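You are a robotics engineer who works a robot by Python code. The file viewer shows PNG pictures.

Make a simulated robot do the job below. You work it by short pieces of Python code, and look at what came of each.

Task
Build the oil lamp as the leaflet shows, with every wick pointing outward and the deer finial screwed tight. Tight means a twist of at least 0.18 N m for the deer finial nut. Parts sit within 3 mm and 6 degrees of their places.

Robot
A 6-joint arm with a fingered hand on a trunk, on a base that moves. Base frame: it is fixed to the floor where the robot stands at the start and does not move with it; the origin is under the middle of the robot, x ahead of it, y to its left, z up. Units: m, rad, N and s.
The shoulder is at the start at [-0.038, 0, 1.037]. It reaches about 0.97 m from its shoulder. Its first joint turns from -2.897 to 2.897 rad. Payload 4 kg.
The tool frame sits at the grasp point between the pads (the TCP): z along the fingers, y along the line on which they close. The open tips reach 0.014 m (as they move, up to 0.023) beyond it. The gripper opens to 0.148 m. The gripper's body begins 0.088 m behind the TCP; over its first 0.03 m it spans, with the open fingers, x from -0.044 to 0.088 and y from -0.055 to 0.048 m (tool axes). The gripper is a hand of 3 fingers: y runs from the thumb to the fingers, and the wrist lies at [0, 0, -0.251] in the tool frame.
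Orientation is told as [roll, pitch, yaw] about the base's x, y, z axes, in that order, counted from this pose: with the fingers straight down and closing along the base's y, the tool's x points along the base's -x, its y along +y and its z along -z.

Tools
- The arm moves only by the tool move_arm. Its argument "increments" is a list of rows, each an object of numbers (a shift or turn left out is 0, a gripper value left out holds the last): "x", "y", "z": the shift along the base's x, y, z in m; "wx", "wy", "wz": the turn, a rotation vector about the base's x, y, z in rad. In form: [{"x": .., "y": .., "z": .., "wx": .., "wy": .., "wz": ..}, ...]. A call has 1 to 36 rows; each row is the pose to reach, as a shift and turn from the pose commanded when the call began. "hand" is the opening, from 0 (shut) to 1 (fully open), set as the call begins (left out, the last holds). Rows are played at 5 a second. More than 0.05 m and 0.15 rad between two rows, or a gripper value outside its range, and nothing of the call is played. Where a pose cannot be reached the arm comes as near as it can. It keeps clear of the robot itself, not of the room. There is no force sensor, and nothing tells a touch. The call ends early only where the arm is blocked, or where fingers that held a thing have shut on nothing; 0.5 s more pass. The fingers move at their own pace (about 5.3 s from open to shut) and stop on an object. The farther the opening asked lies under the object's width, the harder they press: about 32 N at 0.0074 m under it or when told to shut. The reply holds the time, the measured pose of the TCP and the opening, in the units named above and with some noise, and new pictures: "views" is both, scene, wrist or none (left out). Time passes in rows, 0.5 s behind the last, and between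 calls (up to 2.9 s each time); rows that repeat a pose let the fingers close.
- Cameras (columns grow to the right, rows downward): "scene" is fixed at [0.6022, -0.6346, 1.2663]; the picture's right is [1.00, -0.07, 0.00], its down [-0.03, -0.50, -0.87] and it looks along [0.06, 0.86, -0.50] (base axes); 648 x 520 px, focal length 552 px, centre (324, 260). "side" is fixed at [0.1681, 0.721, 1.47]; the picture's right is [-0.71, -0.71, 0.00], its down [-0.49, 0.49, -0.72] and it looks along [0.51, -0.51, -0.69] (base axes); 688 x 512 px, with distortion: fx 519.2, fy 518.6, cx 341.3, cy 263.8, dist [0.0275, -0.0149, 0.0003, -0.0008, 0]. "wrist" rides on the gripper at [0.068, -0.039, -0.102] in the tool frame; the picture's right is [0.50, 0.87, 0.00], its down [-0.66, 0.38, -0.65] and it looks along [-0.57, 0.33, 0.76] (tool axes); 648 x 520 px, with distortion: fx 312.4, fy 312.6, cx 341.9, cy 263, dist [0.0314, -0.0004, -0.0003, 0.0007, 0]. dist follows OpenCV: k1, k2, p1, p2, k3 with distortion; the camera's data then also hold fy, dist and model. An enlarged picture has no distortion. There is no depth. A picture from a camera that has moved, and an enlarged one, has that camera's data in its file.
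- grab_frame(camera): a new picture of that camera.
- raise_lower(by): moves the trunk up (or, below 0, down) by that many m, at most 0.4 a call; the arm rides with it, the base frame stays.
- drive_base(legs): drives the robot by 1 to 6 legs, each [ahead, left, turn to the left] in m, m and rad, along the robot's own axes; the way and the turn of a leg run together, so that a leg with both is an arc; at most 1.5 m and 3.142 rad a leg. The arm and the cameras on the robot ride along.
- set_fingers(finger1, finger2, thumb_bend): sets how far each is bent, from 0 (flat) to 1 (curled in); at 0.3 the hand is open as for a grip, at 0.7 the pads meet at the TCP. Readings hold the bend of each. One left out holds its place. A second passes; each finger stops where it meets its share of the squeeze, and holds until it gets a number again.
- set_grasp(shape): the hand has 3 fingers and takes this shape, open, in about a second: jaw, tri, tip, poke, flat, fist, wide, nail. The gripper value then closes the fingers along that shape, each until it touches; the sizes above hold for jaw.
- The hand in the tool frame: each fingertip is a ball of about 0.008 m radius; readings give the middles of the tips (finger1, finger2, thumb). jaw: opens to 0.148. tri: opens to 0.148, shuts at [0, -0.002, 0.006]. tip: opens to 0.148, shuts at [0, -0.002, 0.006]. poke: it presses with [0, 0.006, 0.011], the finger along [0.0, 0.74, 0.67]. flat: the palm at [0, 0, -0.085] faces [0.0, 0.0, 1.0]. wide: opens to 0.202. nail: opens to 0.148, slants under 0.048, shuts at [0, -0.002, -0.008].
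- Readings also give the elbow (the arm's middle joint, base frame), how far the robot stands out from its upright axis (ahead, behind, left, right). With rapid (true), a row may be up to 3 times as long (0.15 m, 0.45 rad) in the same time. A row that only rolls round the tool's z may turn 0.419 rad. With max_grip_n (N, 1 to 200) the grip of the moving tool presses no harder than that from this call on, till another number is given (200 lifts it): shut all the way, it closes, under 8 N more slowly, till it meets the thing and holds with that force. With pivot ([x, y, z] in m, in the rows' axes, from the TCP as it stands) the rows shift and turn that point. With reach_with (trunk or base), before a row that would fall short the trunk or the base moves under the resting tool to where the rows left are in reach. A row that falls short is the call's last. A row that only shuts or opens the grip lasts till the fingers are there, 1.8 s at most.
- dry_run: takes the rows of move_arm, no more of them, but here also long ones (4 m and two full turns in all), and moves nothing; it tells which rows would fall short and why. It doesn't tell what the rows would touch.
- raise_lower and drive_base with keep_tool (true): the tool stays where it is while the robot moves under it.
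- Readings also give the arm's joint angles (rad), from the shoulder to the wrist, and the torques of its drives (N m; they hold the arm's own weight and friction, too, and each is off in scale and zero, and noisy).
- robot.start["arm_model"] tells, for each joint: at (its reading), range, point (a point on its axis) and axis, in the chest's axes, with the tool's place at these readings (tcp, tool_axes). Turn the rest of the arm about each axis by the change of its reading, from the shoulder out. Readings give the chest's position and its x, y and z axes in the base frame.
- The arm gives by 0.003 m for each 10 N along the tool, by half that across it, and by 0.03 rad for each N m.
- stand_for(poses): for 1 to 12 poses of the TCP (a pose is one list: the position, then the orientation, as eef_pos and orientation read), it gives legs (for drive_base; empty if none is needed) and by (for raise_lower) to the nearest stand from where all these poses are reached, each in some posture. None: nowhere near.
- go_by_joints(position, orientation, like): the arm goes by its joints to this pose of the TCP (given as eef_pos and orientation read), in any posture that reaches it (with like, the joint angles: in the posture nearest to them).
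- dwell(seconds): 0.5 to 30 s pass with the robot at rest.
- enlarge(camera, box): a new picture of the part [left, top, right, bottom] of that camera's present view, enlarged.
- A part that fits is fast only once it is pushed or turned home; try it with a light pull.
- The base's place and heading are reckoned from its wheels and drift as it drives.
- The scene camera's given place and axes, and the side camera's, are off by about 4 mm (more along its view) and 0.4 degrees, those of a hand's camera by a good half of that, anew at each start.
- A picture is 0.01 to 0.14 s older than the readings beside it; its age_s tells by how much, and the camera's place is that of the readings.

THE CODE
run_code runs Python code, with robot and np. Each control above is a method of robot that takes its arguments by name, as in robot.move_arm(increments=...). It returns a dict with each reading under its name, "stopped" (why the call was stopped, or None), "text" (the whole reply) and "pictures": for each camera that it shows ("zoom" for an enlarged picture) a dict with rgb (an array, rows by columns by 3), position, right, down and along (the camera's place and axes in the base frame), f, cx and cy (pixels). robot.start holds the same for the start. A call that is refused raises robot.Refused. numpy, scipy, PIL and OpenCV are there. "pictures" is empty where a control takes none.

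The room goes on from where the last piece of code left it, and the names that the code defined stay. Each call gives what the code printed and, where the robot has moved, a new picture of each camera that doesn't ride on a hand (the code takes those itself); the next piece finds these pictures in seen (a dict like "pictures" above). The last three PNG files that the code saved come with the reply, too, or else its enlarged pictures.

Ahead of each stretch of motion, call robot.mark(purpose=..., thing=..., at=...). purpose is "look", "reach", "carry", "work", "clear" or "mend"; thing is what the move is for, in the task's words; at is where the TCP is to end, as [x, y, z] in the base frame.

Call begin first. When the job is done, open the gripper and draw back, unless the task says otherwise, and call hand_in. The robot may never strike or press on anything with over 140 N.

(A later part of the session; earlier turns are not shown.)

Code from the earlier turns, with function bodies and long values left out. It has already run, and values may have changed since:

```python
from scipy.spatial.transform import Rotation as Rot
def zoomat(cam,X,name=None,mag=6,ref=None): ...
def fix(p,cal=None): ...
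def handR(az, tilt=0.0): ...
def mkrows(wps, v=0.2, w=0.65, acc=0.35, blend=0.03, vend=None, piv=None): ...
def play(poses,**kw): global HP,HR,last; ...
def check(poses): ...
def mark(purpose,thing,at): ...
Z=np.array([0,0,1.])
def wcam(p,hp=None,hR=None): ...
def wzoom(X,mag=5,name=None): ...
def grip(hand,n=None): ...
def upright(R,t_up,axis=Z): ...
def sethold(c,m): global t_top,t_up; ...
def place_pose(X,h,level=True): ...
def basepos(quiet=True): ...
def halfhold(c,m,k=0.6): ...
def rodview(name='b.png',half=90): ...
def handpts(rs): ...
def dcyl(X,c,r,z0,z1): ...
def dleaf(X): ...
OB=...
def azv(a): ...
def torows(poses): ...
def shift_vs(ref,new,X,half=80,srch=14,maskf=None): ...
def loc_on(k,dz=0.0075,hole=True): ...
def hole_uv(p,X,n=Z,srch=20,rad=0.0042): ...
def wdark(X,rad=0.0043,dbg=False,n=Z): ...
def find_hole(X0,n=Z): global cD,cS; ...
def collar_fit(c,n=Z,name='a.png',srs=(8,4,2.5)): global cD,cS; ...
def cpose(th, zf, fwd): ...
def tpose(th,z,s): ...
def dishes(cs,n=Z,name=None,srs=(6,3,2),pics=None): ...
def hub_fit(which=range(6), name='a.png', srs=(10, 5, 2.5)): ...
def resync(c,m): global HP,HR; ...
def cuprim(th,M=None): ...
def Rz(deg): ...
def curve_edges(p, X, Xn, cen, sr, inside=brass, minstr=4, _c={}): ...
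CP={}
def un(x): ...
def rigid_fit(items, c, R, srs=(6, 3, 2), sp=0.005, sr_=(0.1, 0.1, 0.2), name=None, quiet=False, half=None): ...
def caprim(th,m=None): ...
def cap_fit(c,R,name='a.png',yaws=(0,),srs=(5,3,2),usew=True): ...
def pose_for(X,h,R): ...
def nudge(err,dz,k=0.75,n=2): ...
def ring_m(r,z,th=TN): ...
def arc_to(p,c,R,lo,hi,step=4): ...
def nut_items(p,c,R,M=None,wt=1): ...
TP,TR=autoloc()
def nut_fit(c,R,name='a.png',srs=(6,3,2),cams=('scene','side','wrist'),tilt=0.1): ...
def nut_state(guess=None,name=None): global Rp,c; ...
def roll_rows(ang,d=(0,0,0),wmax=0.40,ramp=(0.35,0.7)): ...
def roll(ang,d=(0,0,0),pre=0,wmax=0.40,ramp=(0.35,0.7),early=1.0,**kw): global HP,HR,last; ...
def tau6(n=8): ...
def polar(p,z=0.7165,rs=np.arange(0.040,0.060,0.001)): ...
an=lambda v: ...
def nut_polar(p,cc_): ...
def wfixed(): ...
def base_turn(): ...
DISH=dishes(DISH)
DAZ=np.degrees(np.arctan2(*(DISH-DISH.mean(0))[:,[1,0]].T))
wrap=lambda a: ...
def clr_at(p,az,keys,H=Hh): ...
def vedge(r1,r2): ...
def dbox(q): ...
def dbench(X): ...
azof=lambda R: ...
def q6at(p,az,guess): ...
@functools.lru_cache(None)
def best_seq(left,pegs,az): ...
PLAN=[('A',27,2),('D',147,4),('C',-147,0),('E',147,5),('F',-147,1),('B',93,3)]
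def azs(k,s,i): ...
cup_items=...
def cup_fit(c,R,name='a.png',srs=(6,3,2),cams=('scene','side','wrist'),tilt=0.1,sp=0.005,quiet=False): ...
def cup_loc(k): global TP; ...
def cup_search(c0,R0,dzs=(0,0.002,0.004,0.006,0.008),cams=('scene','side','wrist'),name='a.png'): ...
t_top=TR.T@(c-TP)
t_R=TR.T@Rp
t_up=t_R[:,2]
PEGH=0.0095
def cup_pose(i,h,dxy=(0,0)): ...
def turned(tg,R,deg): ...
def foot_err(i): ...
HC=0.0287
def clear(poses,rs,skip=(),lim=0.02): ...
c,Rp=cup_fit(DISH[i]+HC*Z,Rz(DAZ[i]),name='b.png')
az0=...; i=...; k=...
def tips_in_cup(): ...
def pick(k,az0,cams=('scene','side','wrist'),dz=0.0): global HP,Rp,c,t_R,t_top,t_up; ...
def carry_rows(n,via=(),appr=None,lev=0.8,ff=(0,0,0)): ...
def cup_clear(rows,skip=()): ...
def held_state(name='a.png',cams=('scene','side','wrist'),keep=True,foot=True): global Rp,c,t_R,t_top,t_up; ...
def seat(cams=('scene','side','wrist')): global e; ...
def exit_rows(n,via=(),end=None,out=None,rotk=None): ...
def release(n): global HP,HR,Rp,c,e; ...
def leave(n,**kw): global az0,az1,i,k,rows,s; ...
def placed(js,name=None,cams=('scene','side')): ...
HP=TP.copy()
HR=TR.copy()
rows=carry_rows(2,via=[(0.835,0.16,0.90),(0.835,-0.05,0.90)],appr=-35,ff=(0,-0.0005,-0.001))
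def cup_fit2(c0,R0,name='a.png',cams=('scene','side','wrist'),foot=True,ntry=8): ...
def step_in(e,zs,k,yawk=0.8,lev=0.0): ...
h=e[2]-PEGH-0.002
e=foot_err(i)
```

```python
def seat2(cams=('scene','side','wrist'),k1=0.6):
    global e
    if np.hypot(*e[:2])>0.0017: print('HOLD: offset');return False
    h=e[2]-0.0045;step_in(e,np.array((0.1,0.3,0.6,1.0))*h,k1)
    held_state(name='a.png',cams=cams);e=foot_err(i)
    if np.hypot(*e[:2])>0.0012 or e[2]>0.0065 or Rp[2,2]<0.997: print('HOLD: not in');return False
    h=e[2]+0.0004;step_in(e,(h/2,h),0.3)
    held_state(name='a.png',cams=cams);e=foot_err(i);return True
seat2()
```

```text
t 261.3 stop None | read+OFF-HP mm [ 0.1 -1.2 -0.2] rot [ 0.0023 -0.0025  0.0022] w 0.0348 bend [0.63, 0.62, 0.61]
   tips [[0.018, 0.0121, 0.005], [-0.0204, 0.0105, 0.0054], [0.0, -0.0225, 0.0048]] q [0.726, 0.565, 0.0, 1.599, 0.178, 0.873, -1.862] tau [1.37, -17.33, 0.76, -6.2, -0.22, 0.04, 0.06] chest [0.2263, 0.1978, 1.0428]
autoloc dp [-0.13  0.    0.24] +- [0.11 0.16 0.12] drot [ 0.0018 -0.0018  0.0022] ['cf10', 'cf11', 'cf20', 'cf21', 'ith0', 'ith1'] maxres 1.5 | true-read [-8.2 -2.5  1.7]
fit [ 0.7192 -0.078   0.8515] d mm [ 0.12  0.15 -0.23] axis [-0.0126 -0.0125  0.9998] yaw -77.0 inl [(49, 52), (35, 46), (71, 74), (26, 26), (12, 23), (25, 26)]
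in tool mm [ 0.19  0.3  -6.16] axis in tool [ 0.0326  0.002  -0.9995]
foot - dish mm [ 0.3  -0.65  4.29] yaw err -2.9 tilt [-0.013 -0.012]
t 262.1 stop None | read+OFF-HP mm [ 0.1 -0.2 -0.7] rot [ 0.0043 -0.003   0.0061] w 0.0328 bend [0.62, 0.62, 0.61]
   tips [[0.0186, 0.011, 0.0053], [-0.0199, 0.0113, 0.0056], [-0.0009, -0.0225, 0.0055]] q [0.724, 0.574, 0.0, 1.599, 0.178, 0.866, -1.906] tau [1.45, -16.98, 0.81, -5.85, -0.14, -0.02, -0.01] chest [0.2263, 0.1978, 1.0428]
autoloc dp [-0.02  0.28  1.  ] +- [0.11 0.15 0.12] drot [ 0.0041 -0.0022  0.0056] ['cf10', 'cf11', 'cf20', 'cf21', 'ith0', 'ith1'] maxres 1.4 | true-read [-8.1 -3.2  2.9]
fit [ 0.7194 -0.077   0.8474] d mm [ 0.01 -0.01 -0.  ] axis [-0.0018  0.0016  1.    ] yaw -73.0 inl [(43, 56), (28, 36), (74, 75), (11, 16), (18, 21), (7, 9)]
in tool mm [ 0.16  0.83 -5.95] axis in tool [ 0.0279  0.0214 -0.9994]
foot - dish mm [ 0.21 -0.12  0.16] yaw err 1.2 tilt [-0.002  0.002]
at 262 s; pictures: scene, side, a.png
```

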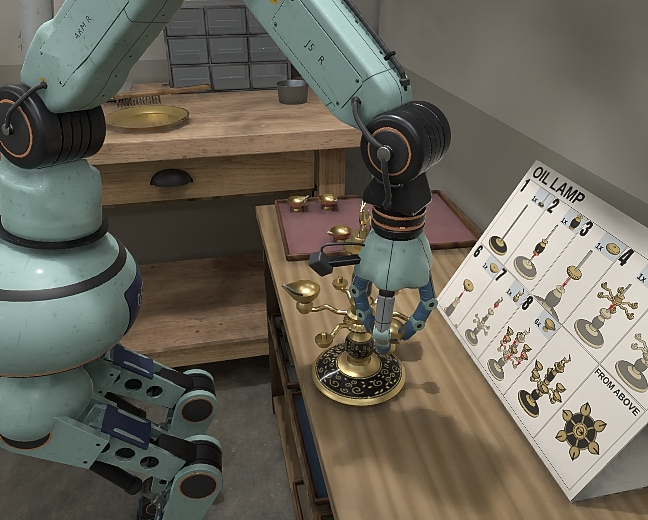

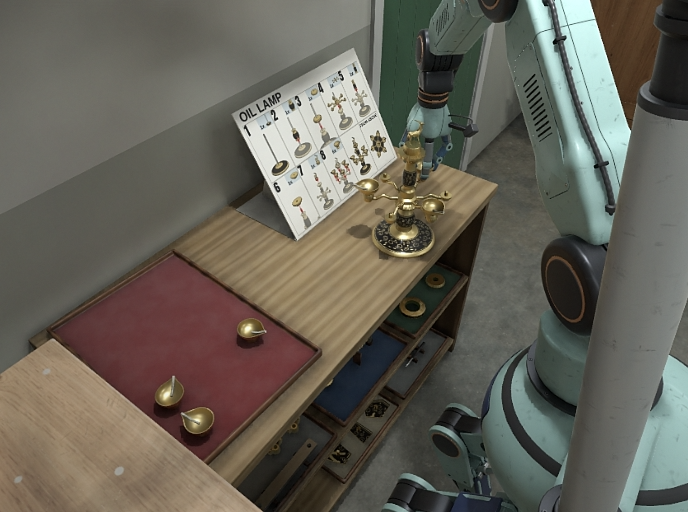

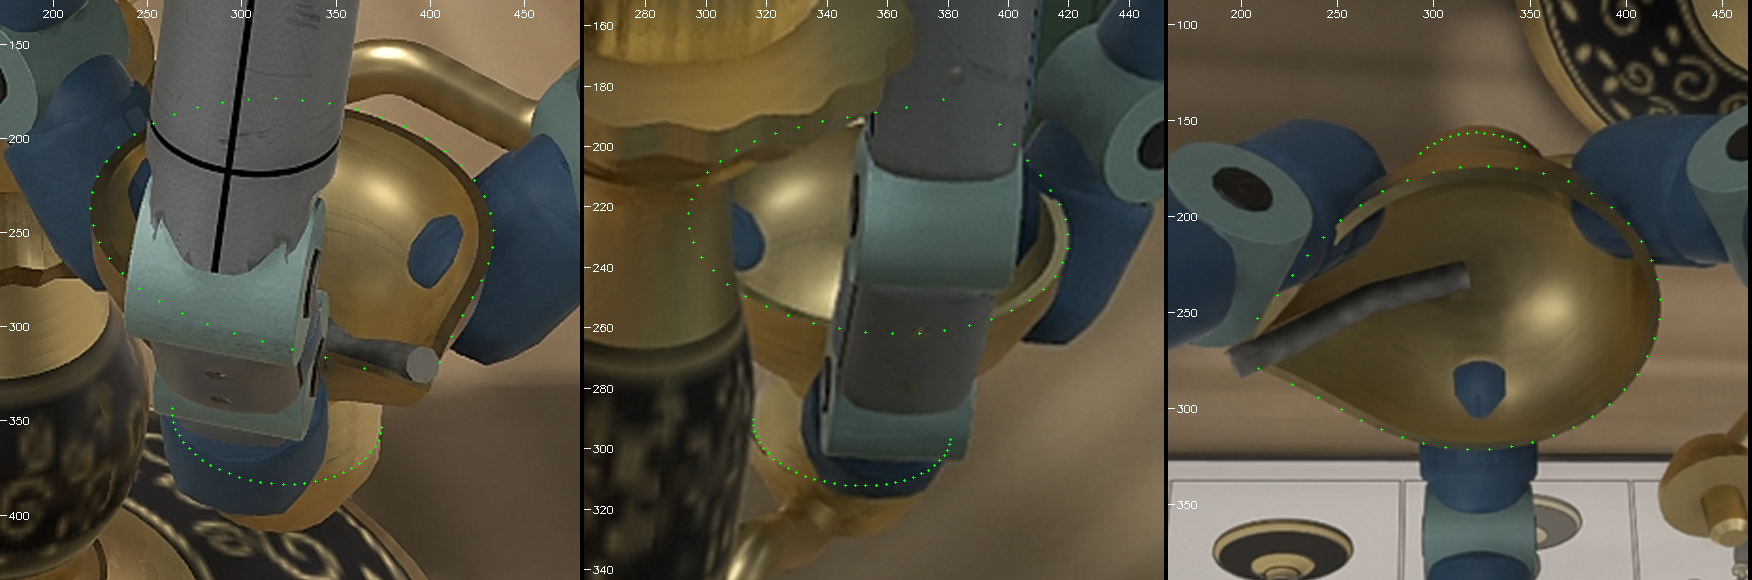

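```python
def exit_rows(n,via=(),end=None,out=None,rotk=None,pre=(0,0,0.05)):
    k,s,i=PLAN[n];sgn=-1 if s in (27,147) else 1
    az=azof(HR);az=az+360*np.round((azs(*PLAN[n])[1]-az)/360)
    cen=np.r_[(c-TP)[:2]*0.6,0]
    rot=(float(np.clip(abs(wrap(DAZ[i]-az-{27:60,147:180,-147:180,93:60}[s]))-29,1,11)) if rotk is None else rotk)*sgn
    p1=HP+cen+(c[2]-TP[2]+0.027)*Z;p2=p1+0.045*azv(DAZ[i] if out is None else out)+0.016*Z
    wps=[(HP+cen+0.010*Z,Rz(0.6*rot)@HR),(p1,Rz(rot)@HR),(p2,handR(az+rot))]
    if n+1<len(PLAN):
        a0=azs(*PLAN[n+1])[0];hov=CP[PLAN[n+1][0]]+0.022*Z;pts=[p2]+[np.array(v,float) for v in via]+[hov+np.array(pre)]
    else: a0=az+rot;pts=[p2,np.array(end,float)]
    L=np.r_[0,np.cumsum([np.linalg.norm(b-a) for a,b in zip(pts,pts[1:])])]
    for q,l in zip(pts[1:],L[1:]): wps.append((q,handR(az+rot+(a0-az-rot)*l/L[-1])))
    if n+1<len(PLAN):
        if pre[1]: wps.append((hov+0.008*Z,handR(a0)))
        wps.append((hov,handR(a0)))
    return mkrows(wps,v=0.22,w=0.7,acc=0.2,blend=0.025,vend=0.15)
if release(2): leave(2,via=[(0.835,-0.05,0.90),(0.825,0.14,0.90)],out=-40,pre=(0.008,-0.05,0.025))
```

```text
t 263.2 stop None | read+OFF-HP mm [ 0.1 -0.2 -1.2] rot [ 0.0043 -0.003   0.0061] w 0.0547 bend [0.55, 0.55, 0.55]
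   tips [[0.0308, 0.018, 0.0055], [-0.0307, 0.0181, 0.0055], [-0.0015, -0.035, 0.0058]] q [0.724, 0.574, 0.0, 1.6, 0.178, 0.866, -1.908] tau [1.63, -17.73, 0.71, -5.67, -0.06, 0.03, 0.03] chest [0.2263, 0.1978, 1.0428]
autoloc dp [0.06 0.1  0.23] +- [0.11 0.15 0.11] drot [ 0.0038 -0.0025  0.0062] ['cf10', 'cf11', 'cf20', 'cf21', 'if20', 'ith0', 'ith1'] maxres 1.2 | true-read [-8.  -3.4  2.7]
fit [ 0.7194 -0.0772  0.8474] d mm [-0.01  0.   -0.  ] axis [0.0037 0.001  1.    ] yaw -72.7 inl [(53, 55), (35, 38), (80, 80)]
foot - dish mm [ 0.05 -0.24  0.14] yaw err 1.4 tilt [0.004 0.001]
27 rows; qmin [-0.562   0.4678  1.1786 -0.1385  0.7475 -2.1912  0.    ] qmax [ 0.7336  0.7813  1.6832  0.1773  1.1345 -1.9202  0.    ]
clear mm {'hubL': ((16.8), 0, 4), 'cupE': ((11.1), 26, 30), 'spE': ((7.9), 26, 30), 'slim1': ((12.7), 0, 9), 'slim2': ((15.1), 0, 9), 'slim3': ((17.3), 0, 9), 'slim4': ((15.9), 2, 9), 'cap1': ((9.5), 2, 9), 'cap2': ((4.2), 2, 9), 'nut': ((17.6), 2, 9), 'head': ((19.7), 2, 49), 'dish0': ((19.6), 0, 15), 'arm00': ((14.7), 0, 0), 'arm01': ((9.8), 0, 0), 'arm02': ((7.0), 0, 0), 'arm03': ((7.1), 0, 0), 'arm04': ((10.0), 0, 0), 'cupL0': ((3.9), 0, 0), 'spL0': ((2.7), 2, 30), 'bench': ((13.5), 25, 26)}
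t 269.1 stop None | read+OFF-HP mm [-2.7  2.1  0.2] rot [ 0.0018 -0.0014 -0.0017] w 0.0548 bend [0.55, 0.55, 0.55]
   tips [[0.0308, 0.018, 0.0055], [-0.0316, 0.0174, 0.0065], [-0.0015, -0.035, 0.0058]] q [-0.565, 0.778, 0.0, 1.431, -0.14, 0.778, -2.114] tau [-3.02, -19.45, 0.78, -5.57, -0.05, -0.17, 0.03] chest [0.2263, 0.1977, 1.0428]
fit [ 0.7193 -0.0774  0.8476] d mm [ 0.05 -0.5   0.29] axis [ 0.0035 -0.0042  1.    ] yaw -72.2 inl [(80, 84)]
autoloc dp [-1.52 -1.32  1.83] +- [0.09 0.13 0.11] drot [ 0.0014 -0.0007 -0.0021] ['cf10', 'cf11', 'cth0', 'cth1', 'if10', 'if11', 'if20', 'if21'] maxres 1.2 | true-read [-6.8 -7.1  2.9]
wrist says mm [-0.25 -0.18  1.08]
hand - cup mm [-1.39 -1.24 23.29]
at 269 s; pictures: scene, side, b.png, a.png
```

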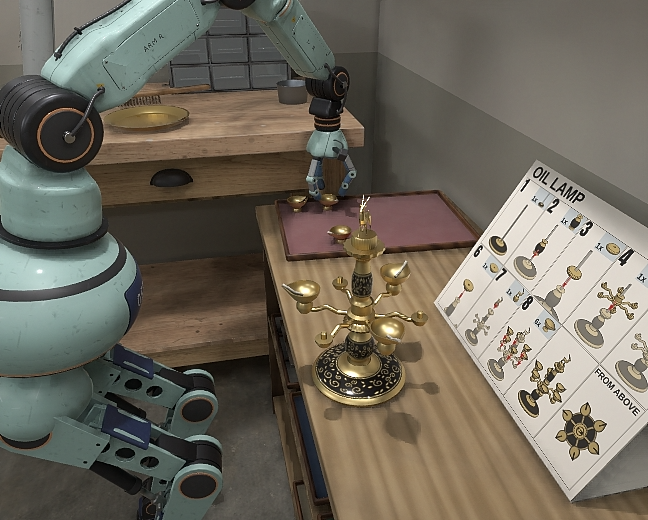

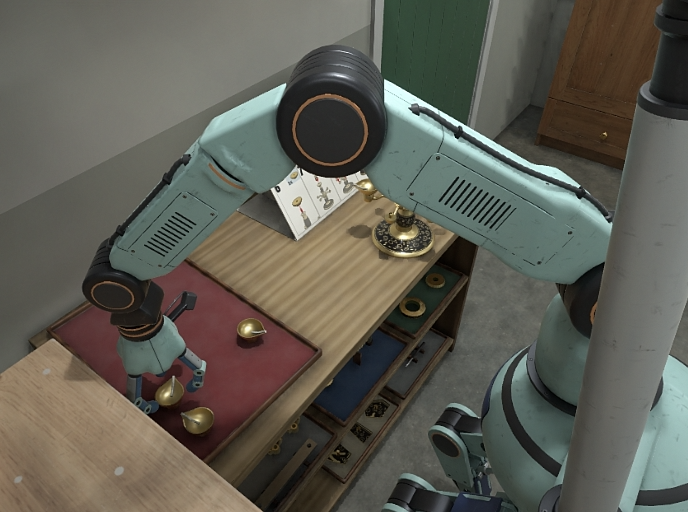

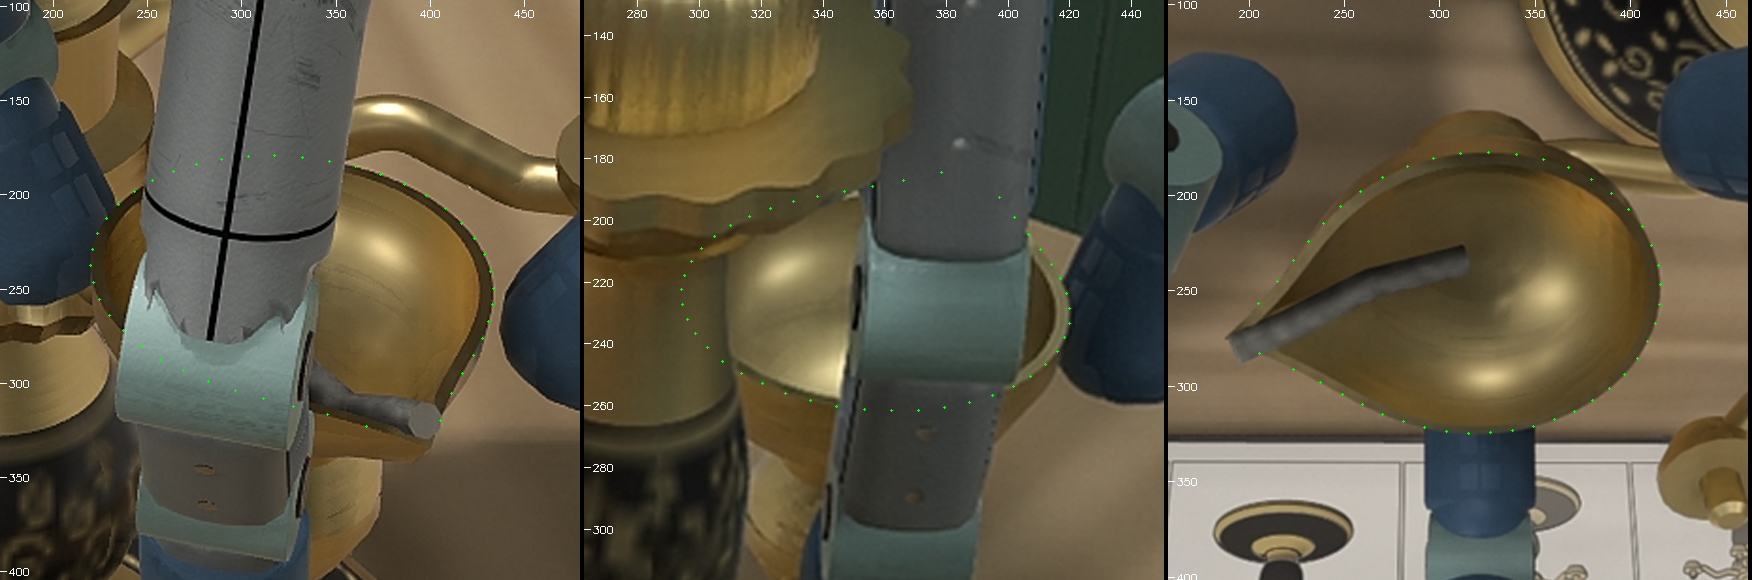

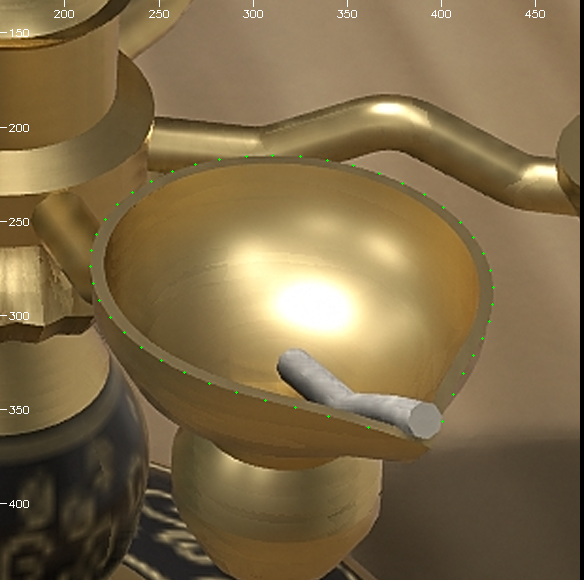

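```python
def carry_rows(n,via=(),appr=None,lev=0.8,ff=(0,0,0),lift=((0,0,0.055),)):
    k,s,i=PLAN[n];sgn=-1 if s in (27,147) else 1;a0,a1=azs(k,s,i)
    Rfull=Rz(DAZ[i]+0.5*sgn)@t_R.T;Rv=handR(azof(Rfull));Rl=Rot.from_rotvec(lev*Rot.from_matrix(Rfull@Rv.T).as_rotvec()).as_matrix()@Rv
    tg=DISH[i]+(PEGH+0.005)*Z-Rl@(t_top-HC*t_up)+np.array(ff)
    p2,R2=turned(tg+0.007*Z,Rl,5*sgn);p1,R1=turned(tg+0.045*azv(DAZ[i] if appr is None else appr)+0.026*Z,Rl,8*sgn)
    pts=[HP+np.array(l) for l in lift]+[np.array(v,float) for v in via]+[p1];L=np.r_[0,np.cumsum([np.linalg.norm(b-a) for a,b in zip(pts,pts[1:])])]
    b0=azof(HR);b0+=360*np.round((a0-b0)/360);b1=azof(R1);b1+=360*np.round((a1-b1)/360)
    wps=[(q,handR(b0+(b1-b0)*l/L[-1])) for q,l in zip(pts[:-1],L[:-1])]+[(p1,R1),(p2,R2),(tg,Rl)]
    return mkrows(wps,v=0.2,w=0.7,acc=0.22,blend=0.03,vend=0.12)
clear([(CP[k]-0.002*Z,handR(az0))],0.0358)
pick(k,az0,dz=-0.0025)
OB.pop('cup'+k,None);OB.pop('sp'+k,None)
HP=TP.copy();HR=TR.copy()
rows=carry_rows(3,via=[(0.575,0.12,0.905),(0.565,-0.03,0.905)],appr=-170,lift=((0,0,0.016),(-0.008,-0.08,0.06)),ff=(0,0,-0.001));check(rows);clear(rows,0.023,lim=0.03,skip=[o for o in OB if o[:3] in('arm','peg','dis')]);cup_clear(rows)
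```

```text
clear mm {'cupE': ((4.5), 0, 30), 'spE': ((3.9), 0, 30), 'cupF': ((19.1), 0, 4), 'bench': ((19.6), 0, 26)}
t 270.4 stop None | read+OFF-HP mm [ 1.   2.6 -4. ] rot [ 0.002  -0.0004 -0.0017] w 0.0548 bend [0.55, 0.55, 0.55]
   tips [[0.0308, 0.018, 0.0055], [-0.0316, 0.0174, 0.0065], [-0.0015, -0.035, 0.0058]] q [-0.56, 0.836, 0.0, 1.407, -0.143, 0.747, -2.112] tau [-2.91, -20.4, 0.66, -5.54, -0.07, -0.07, 0.0] chest [0.2264, 0.1978, 1.0428]
autoloc dp [ 0.47  0.87 -0.43] +- [0.1  0.13 0.11] drot [ 0.0017  0.0001 -0.002 ] ['cf10', 'cf11', 'cth0', 'cth1', 'if10', 'if11'] maxres 0.8 | true-read [-8.5 -5.4  4.8]
wrist says mm [-0.56  0.14  1.53]
hand - cup mm [ 0.75  0.8  -3.7 ]
t 272.1 stop None | read+OFF-HP mm [ 1.   2.6 -4. ] rot [ 0.002  -0.0004 -0.0017] w 0.0306 bend [0.62, 0.62, 0.62]
   tips [[0.0205, 0.0112, 0.0061], [-0.0197, 0.0114, 0.0047], [-0.0004, -0.0202, 0.0051]] q [-0.56, 0.836, 0.0, 1.407, -0.143, 0.745, -2.112] tau [-3.14, -20.32, 0.84, -5.41, -0.09, -0.02, 0.0] chest [0.2264, 0.1978, 1.0428]
autoloc dp [ 1.02  0.52 -0.76] +- [0.1  0.14 0.13] drot [ 0.0016  0.0005 -0.002 ] ['cf10', 'cf11', 'cth0', 'cth1', 'if10', 'if11', 'if21'] maxres 2.6 | true-read [-8.  -5.8  4.5]
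fit [0.6917 0.5937 0.7397] d mm [-0.  0. -0.] axis [-0.0078  0.0109  0.9999] yaw -47.1 inl [(15, 51), (76, 78), (65, 82)]
in tool mm [-0.03  1.57 -5.48]
tips in cup (r,z,az) [(22.6, -11.7, -80), (22.1, -9.9, 152), (21.7, -10.8, 37)]
27 rows; qmin [-0.5573 -0.0117  1.4147 -0.1403  0.5778 -2.2085  0.    ] qmax [ 0.8546  0.819   2.3257  0.2238  0.767  -1.8874  0.    ]
clear mm {'hubL': ((29.4), 26, 19), 'cupF': ((21.5), 0, 4), 'spF': ((24.1), 0, 3), 'slim1': ((18.3), 26, 23), 'slim2': ((18.5), 26, 24), 'slim3': ((19.9), 26, 24), 'slim4': ((17.2), 26, 24), 'cap1': ((11.8), 26, 26), 'cap2': ((7.3), 26, 26), 'nut': ((20.4), 26, 27), 'deerL': ((18.6), 24, 53), 'head': ((14.9), 24, 53), 'cupL4': ((25.8), 26, 4), 'cupL0': ((24.0), 26, 19), 'bench': ((26.3), 1, 27)}
cup clear {'peg5': (9, 26), 'dish5': (13, 26), 'arm53': (13, 26), 'arm54': (7, 26)}
at 272 s; pictures: scene, side, a.png
```

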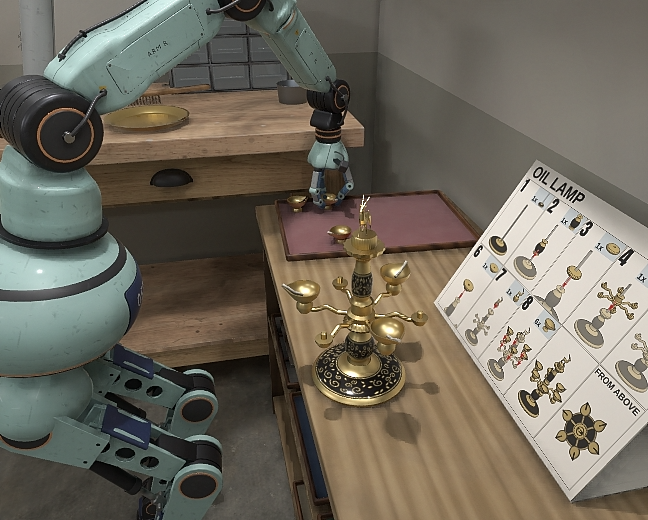

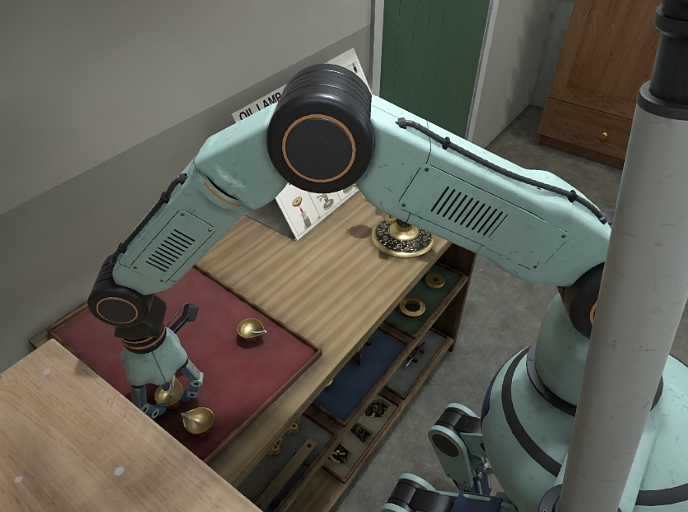

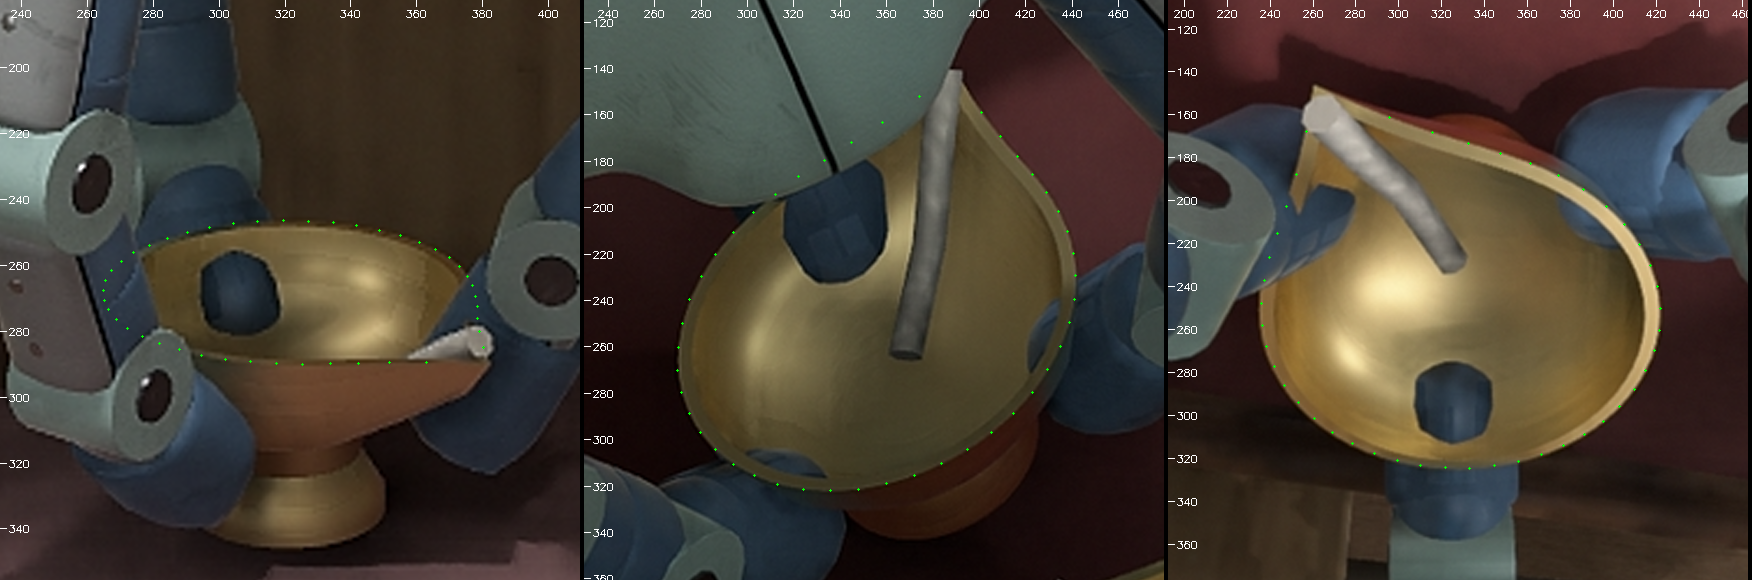

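```python
tx=robot.dry_run(increments=torows(rows))['text'];print(tx[:200])
if tx.startswith('every row'):
    mark('carry','oil cup',DISH[i]+0.023*Z)
    play(rows);held_state();e=foot_err(i)
```

```text
every row is in reach
fingertips at the last pose, as now bent (base frame): [[0.629, -0.041, 0.848], [0.668, -0.047, 0.849], [0.643, -0.076, 0.849]]
t 278.0 stop None | read+OFF-HP mm [-1.1 -0.1 -1. ] rot [-0.0019  0.0038  0.0025] w 0.0314 bend [0.62, 0.62, 0.62]
   tips [[0.0208, 0.0117, 0.0053], [-0.0197, 0.0114, 0.0047], [-0.0004, -0.0202, 0.0051]] q [0.78, 0.377, 0.0, 1.937, 0.213, 0.705, -2.18] tau [1.61, -15.2, 0.79, -5.2, -0.08, -0.05, 0.05] chest [0.2264, 0.1978, 1.0428]
autoloc dp [-1.48  1.46 -0.25] +- [0.11 0.18 0.13] drot [-0.0021  0.0039  0.0022] ['cf10', 'cf11', 'cf20', 'cf21', 'if20', 'if21', 'ith0'] maxres 0.8 | true-read [-8.3 -2.2  2. ]
fit [ 0.6391 -0.0554  0.861 ] d mm [-0.02  0.04 -0.16] axis [0.0234 0.0082 0.9997] yaw -135.5 inl [(58, 59), (54, 54), (63, 78), (20, 21), (29, 32), (22, 24)]
in tool mm [-0.28  1.66 -5.94] axis in tool [-0.0267  0.0176 -0.9995]
foot - dish mm [-1.81  1.33 13.71] yaw err -1.3 tilt [0.023 0.008]
at 278 s; pictures: scene, side, a.png
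```

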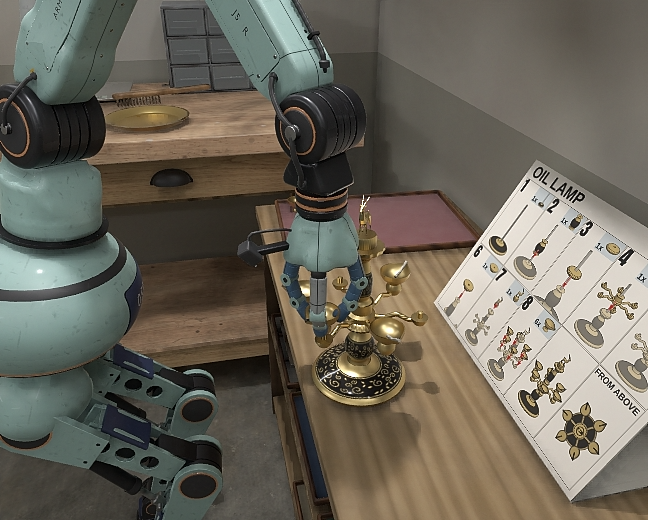

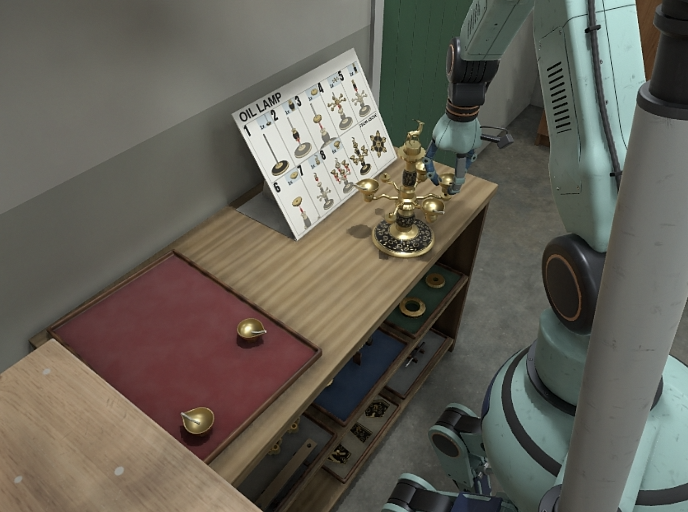

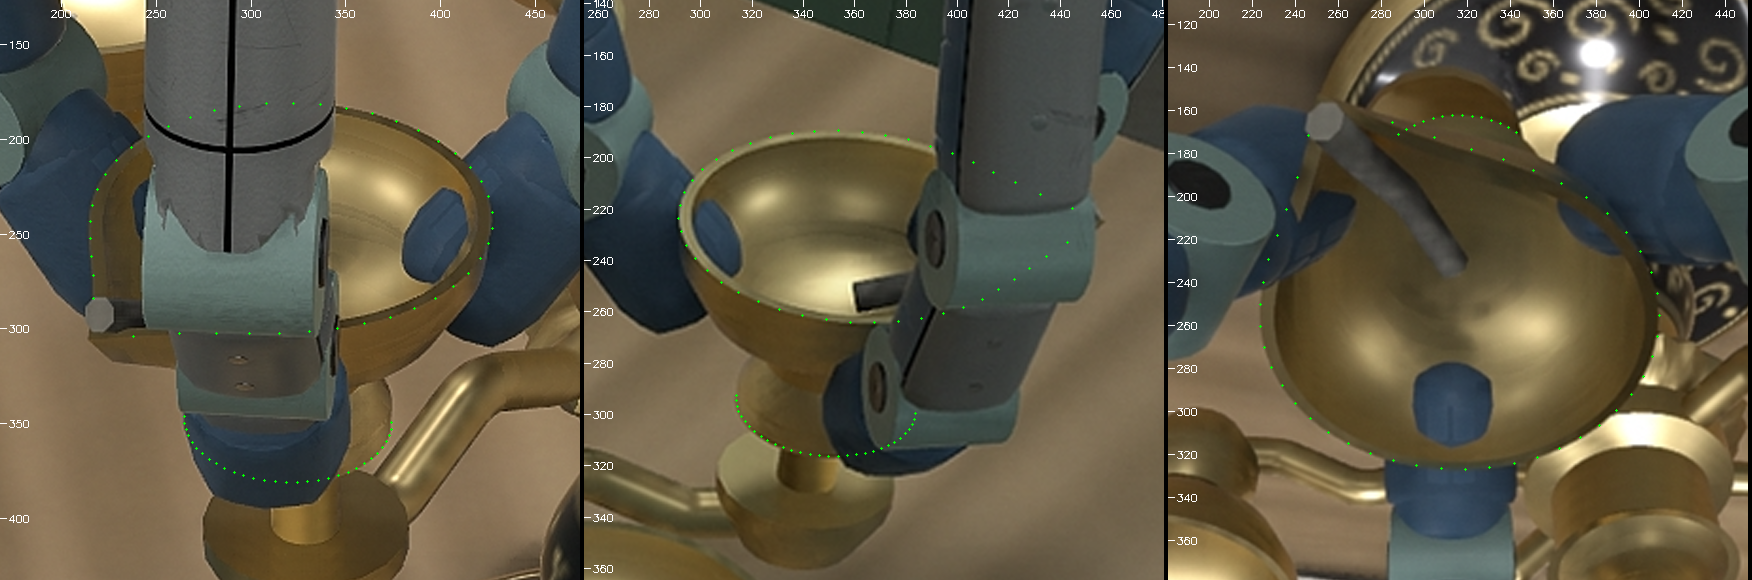

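```python
h=e[2]-PEGH-0.002;step_in(e,(h/2,h),0.7,lev=0.5)
held_state();e=foot_err(i)
seat2(k1=0.5)
```

```text
t 278.8 stop None | read+OFF-HP mm [-0.8 -0.5 -0.2] rot [ 0.0013 -0.0019 -0.0028] w 0.0322 bend [0.62, 0.62, 0.62]
   tips [[0.0208, 0.0117, 0.0053], [-0.0197, 0.0114, 0.0047], [-0.0004, -0.0202, 0.0051]] q [0.789, 0.38, 0.0, 1.936, 0.241, 0.698, -2.224] tau [0.9, -14.99, 0.52, -5.03, -0.1, -0.16, 0.07] chest [0.2263, 0.1978, 1.0428]
autoloc dp [-1.03  0.34  0.82] +- [0.11 0.17 0.12] drot [ 0.001  -0.0012 -0.0031] ['cf10', 'cf11', 'cf20', 'cf21', 'if20', 'if21', 'ith0'] maxres 1.0 | true-read [-8.3 -2.8  2.2]
fit [ 0.6406 -0.0577  0.8603] d mm [ 0.04  0.05 -0.1 ] axis [ 0.0257 -0.0089  0.9996] yaw -134.8 inl [(57, 58), (45, 48), (76, 78), (15, 16), (33, 33), (23, 23)]
in tool mm [-0.48  1.59 -6.34] axis in tool [-0.0471  0.0105 -0.9988]
foot - dish mm [-0.34 -0.47 12.98] yaw err -0.7 tilt [ 0.026 -0.009]
t 279.8 stop None | read+OFF-HP mm [-1.  -0.5 -0.6] rot [ 0.0016  0.0001 -0.0022] w 0.0321 bend [0.62, 0.62, 0.62]
   tips [[0.0209, 0.0119, 0.0051], [-0.0187, 0.0108, 0.0044], [-0.0004, -0.0202, 0.0051]] q [0.785, 0.398, 0.0, 1.941, 0.246, 0.677, -2.236] tau [1.16, -15.02, 0.54, -5.26, 0.0, -0.13, -0.01] chest [0.2264, 0.1977, 1.0428]
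autoloc dp [-0.92  1.71  0.74] +- [0.12 0.2  0.14] drot [ 0.0016  0.     -0.0026] ['cf10', 'cf11', 'cf20', 'cf21', 'if20', 'if21', 'ith0'] maxres 2.1 | true-read [-7.9 -1.5  2.5]
fit [ 0.6404 -0.056   0.8515] d mm [ 0.01 -0.01 -0.05] axis [0.0104 0.0075 0.9999] yaw -134.1 inl [(55, 56), (57, 58), (70, 80), (4, 14), (33, 35), (23, 25)]
in tool mm [-0.03  1.61 -6.17] axis in tool [-0.0284  0.0248 -0.9993]
foot - dish mm [-0.04  0.75  4.23] yaw err 0.1 tilt [0.01  0.007]
t 280.7 stop None | read+OFF-HP mm [-0.8 -1.2  1.1] rot [ 0.0036 -0.0001 -0.001 ] w 0.0322 bend [0.62, 0.63, 0.62]
   tips [[0.0209, 0.0119, 0.0051], [-0.0187, 0.0108, 0.0044], [-0.0004, -0.0202, 0.0051]] q [0.784, 0.408, 0.0, 1.937, 0.248, 0.67, -2.239] tau [1.25, -15.24, 0.68, -5.23, 0.0, -0.33, -0.01] chest [0.2263, 0.1978, 1.0428]
autoloc dp [-0.23  0.73  1.29] +- [0.12 0.19 0.14] drot [ 0.0035 -0.0002 -0.0012] ['cf10', 'cf11', 'cf20', 'cf21', 'if20', 'if21', 'ith0'] maxres 1.7 | true-read [-7.5 -1.7  1.4]
fit [ 0.6409 -0.0572  0.8476] d mm [ 0.01  0.   -0.07] axis [ 0.0039 -0.0042  1.    ] yaw -133.8 inl [(47, 53), (49, 56), (67, 77), (10, 20), (17, 24), (10, 16)]
in tool mm [ 0.16  1.6  -6.27] axis in tool [-0.0236  0.0143 -0.9996]
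foot - dish mm [ 0.64 -0.11  0.25] yaw err 0.3 tilt [ 0.004 -0.004]
at 281 s; pictures: scene, side, a.png
```

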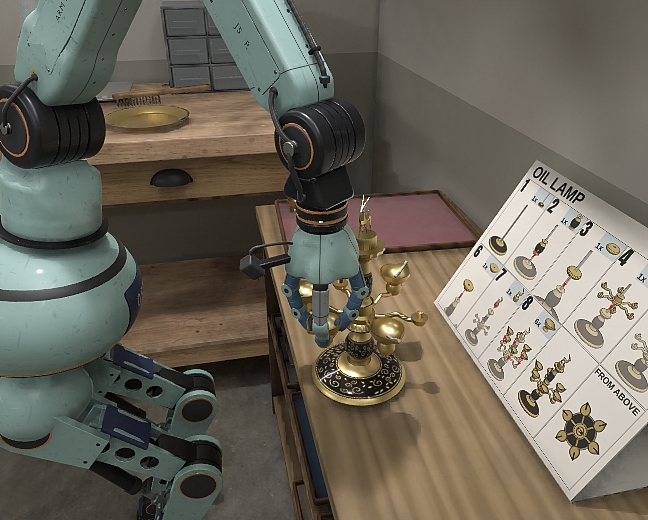

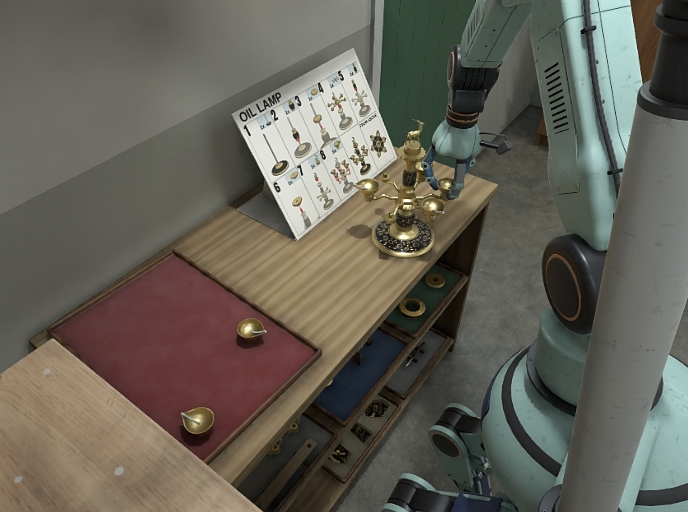

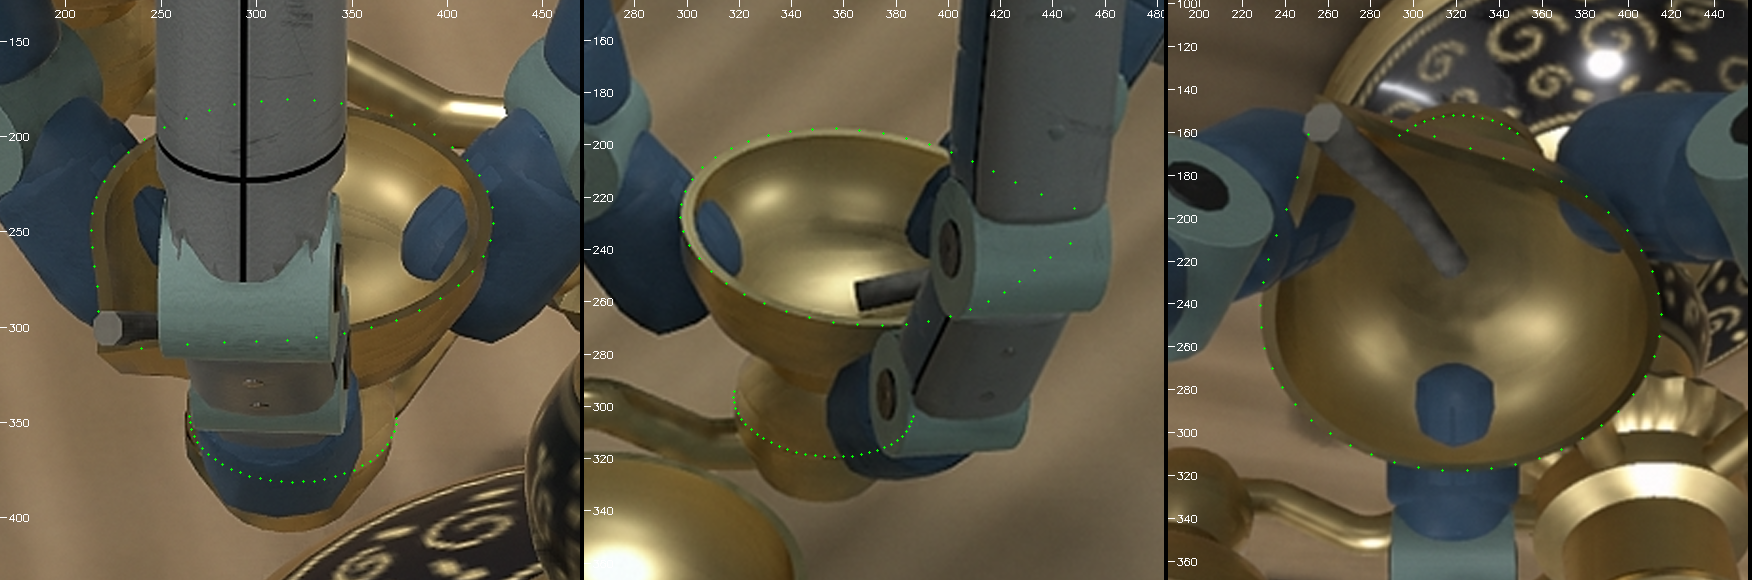

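```python
if release(3): leave(3,via=[(0.565,-0.03,0.90),(0.57,0.12,0.90)],out=-165,pre=(-0.005,-0.05,0.025))
```

```text
t 281.8 stop None | read+OFF-HP mm [-0.7 -1.3  1. ] rot [ 0.0016  0.0001 -0.001 ] w 0.0568 bend [0.55, 0.55, 0.54]
   tips [[0.0308, 0.0178, 0.0068], [-0.0305, 0.0185, 0.0065], [0.0002, -0.0349, 0.0051]] q [0.784, 0.407, 0.0, 1.939, 0.248, 0.67, -2.238] tau [1.36, -14.92, 0.95, -4.99, -0.09, 0.0, 0.02] chest [0.2263, 0.1978, 1.0428]
autoloc dp [-0.4   0.58  0.83] +- [0.11 0.15 0.11] drot [ 0.0014  0.0008 -0.0014] ['cf10', 'cf11', 'cf20', 'cf21', 'if20', 'if21', 'ith0', 'ith1'] maxres 1.8 | true-read [-7.7 -1.8  1. ]
fit [ 0.6406 -0.0571  0.8474] d mm [ 0.    0.01 -0.01] axis [ 0.0013 -0.0034  1.    ] yaw -134.0 inl [(52, 55), (45, 61), (78, 81)]
foot - dish mm [0.33 0.   0.14] yaw err 0.2 tilt [ 0.001 -0.003]
25 rows; qmin [-0.6442 -0.0165  1.686  -0.1842  0.5096 -2.2758  0.    ] qmax [ 0.8515  0.6724  2.3675  0.2442  0.7492 -1.9861  0.    ]
clear mm {'hubL': ((16.4), 0, 19), 'cupF': ((11.3), 24, 30), 'spF': ((8.2), 24, 30), 'slim1': ((12.3), 0, 24), 'slim2': ((14.7), 0, 24), 'slim3': ((17.1), 0, 24), 'slim4': ((15.8), 2, 24), 'cap1': ((9.7), 2, 24), 'cap2': ((5.3), 2, 26), 'nut': ((17.5), 2, 26), 'deerL': ((18.7), 2, 53), 'head': ((13.9), 2, 53), 'arm01': ((19.5), 0, 18), 'dish5': ((18.4), 0, 0), 'arm50': ((14.8), 0, 15), 'arm51': ((10.0), 0, 15), 'arm52': ((7.4), 0, 15), 'arm53': ((7.7), 0, 15), 'arm54': ((10.8), 0, 15), 'cupL4': ((17.7), 1, 4), 'cupL0': ((15.8), 1, 19), 'cupL5': ((2.6), 0, 0), 'spL5': ((3.6), 2, 30), 'bench': ((9.7), 23, 26)}
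t 287.2 stop None | read+OFF-HP mm [ 0.2  1.1 -3. ] rot [-0.0005 -0.004  -0.0019] w 0.0571 bend [0.55, 0.55, 0.54]
   tips [[0.0308, 0.0178, 0.0068], [-0.0305, 0.0185, 0.0065], [0.0001, -0.0364, 0.0051]] q [-0.646, 0.679, 0.0, 1.682, -0.192, 0.639, -2.051] tau [-2.92, -18.42, 0.88, -4.68, -0.09, -0.13, 0.03] chest [0.2264, 0.1978, 1.0428]
fit [ 0.6405 -0.0577  0.8478] d mm [ 0.33 -0.74  0.55] axis [ 0.0003 -0.0012  1.    ] yaw -133.9 inl [(80, 82)]
autoloc dp [ 1.26 -1.01 -0.33] +- [0.1  0.14 0.11] drot [-0.0008 -0.0037 -0.0022] ['cf10', 'cf11', 'cth0', 'cth1', 'if10', 'if11', 'if21'] maxres 2.5 | true-read [-6.9 -5.8  3.8]
wrist says mm [-0.   -0.14  0.97]
hand - cup mm [ 1.26 -0.94 21.18]
at 287 s; pictures: scene, side, b.png, a.png
```

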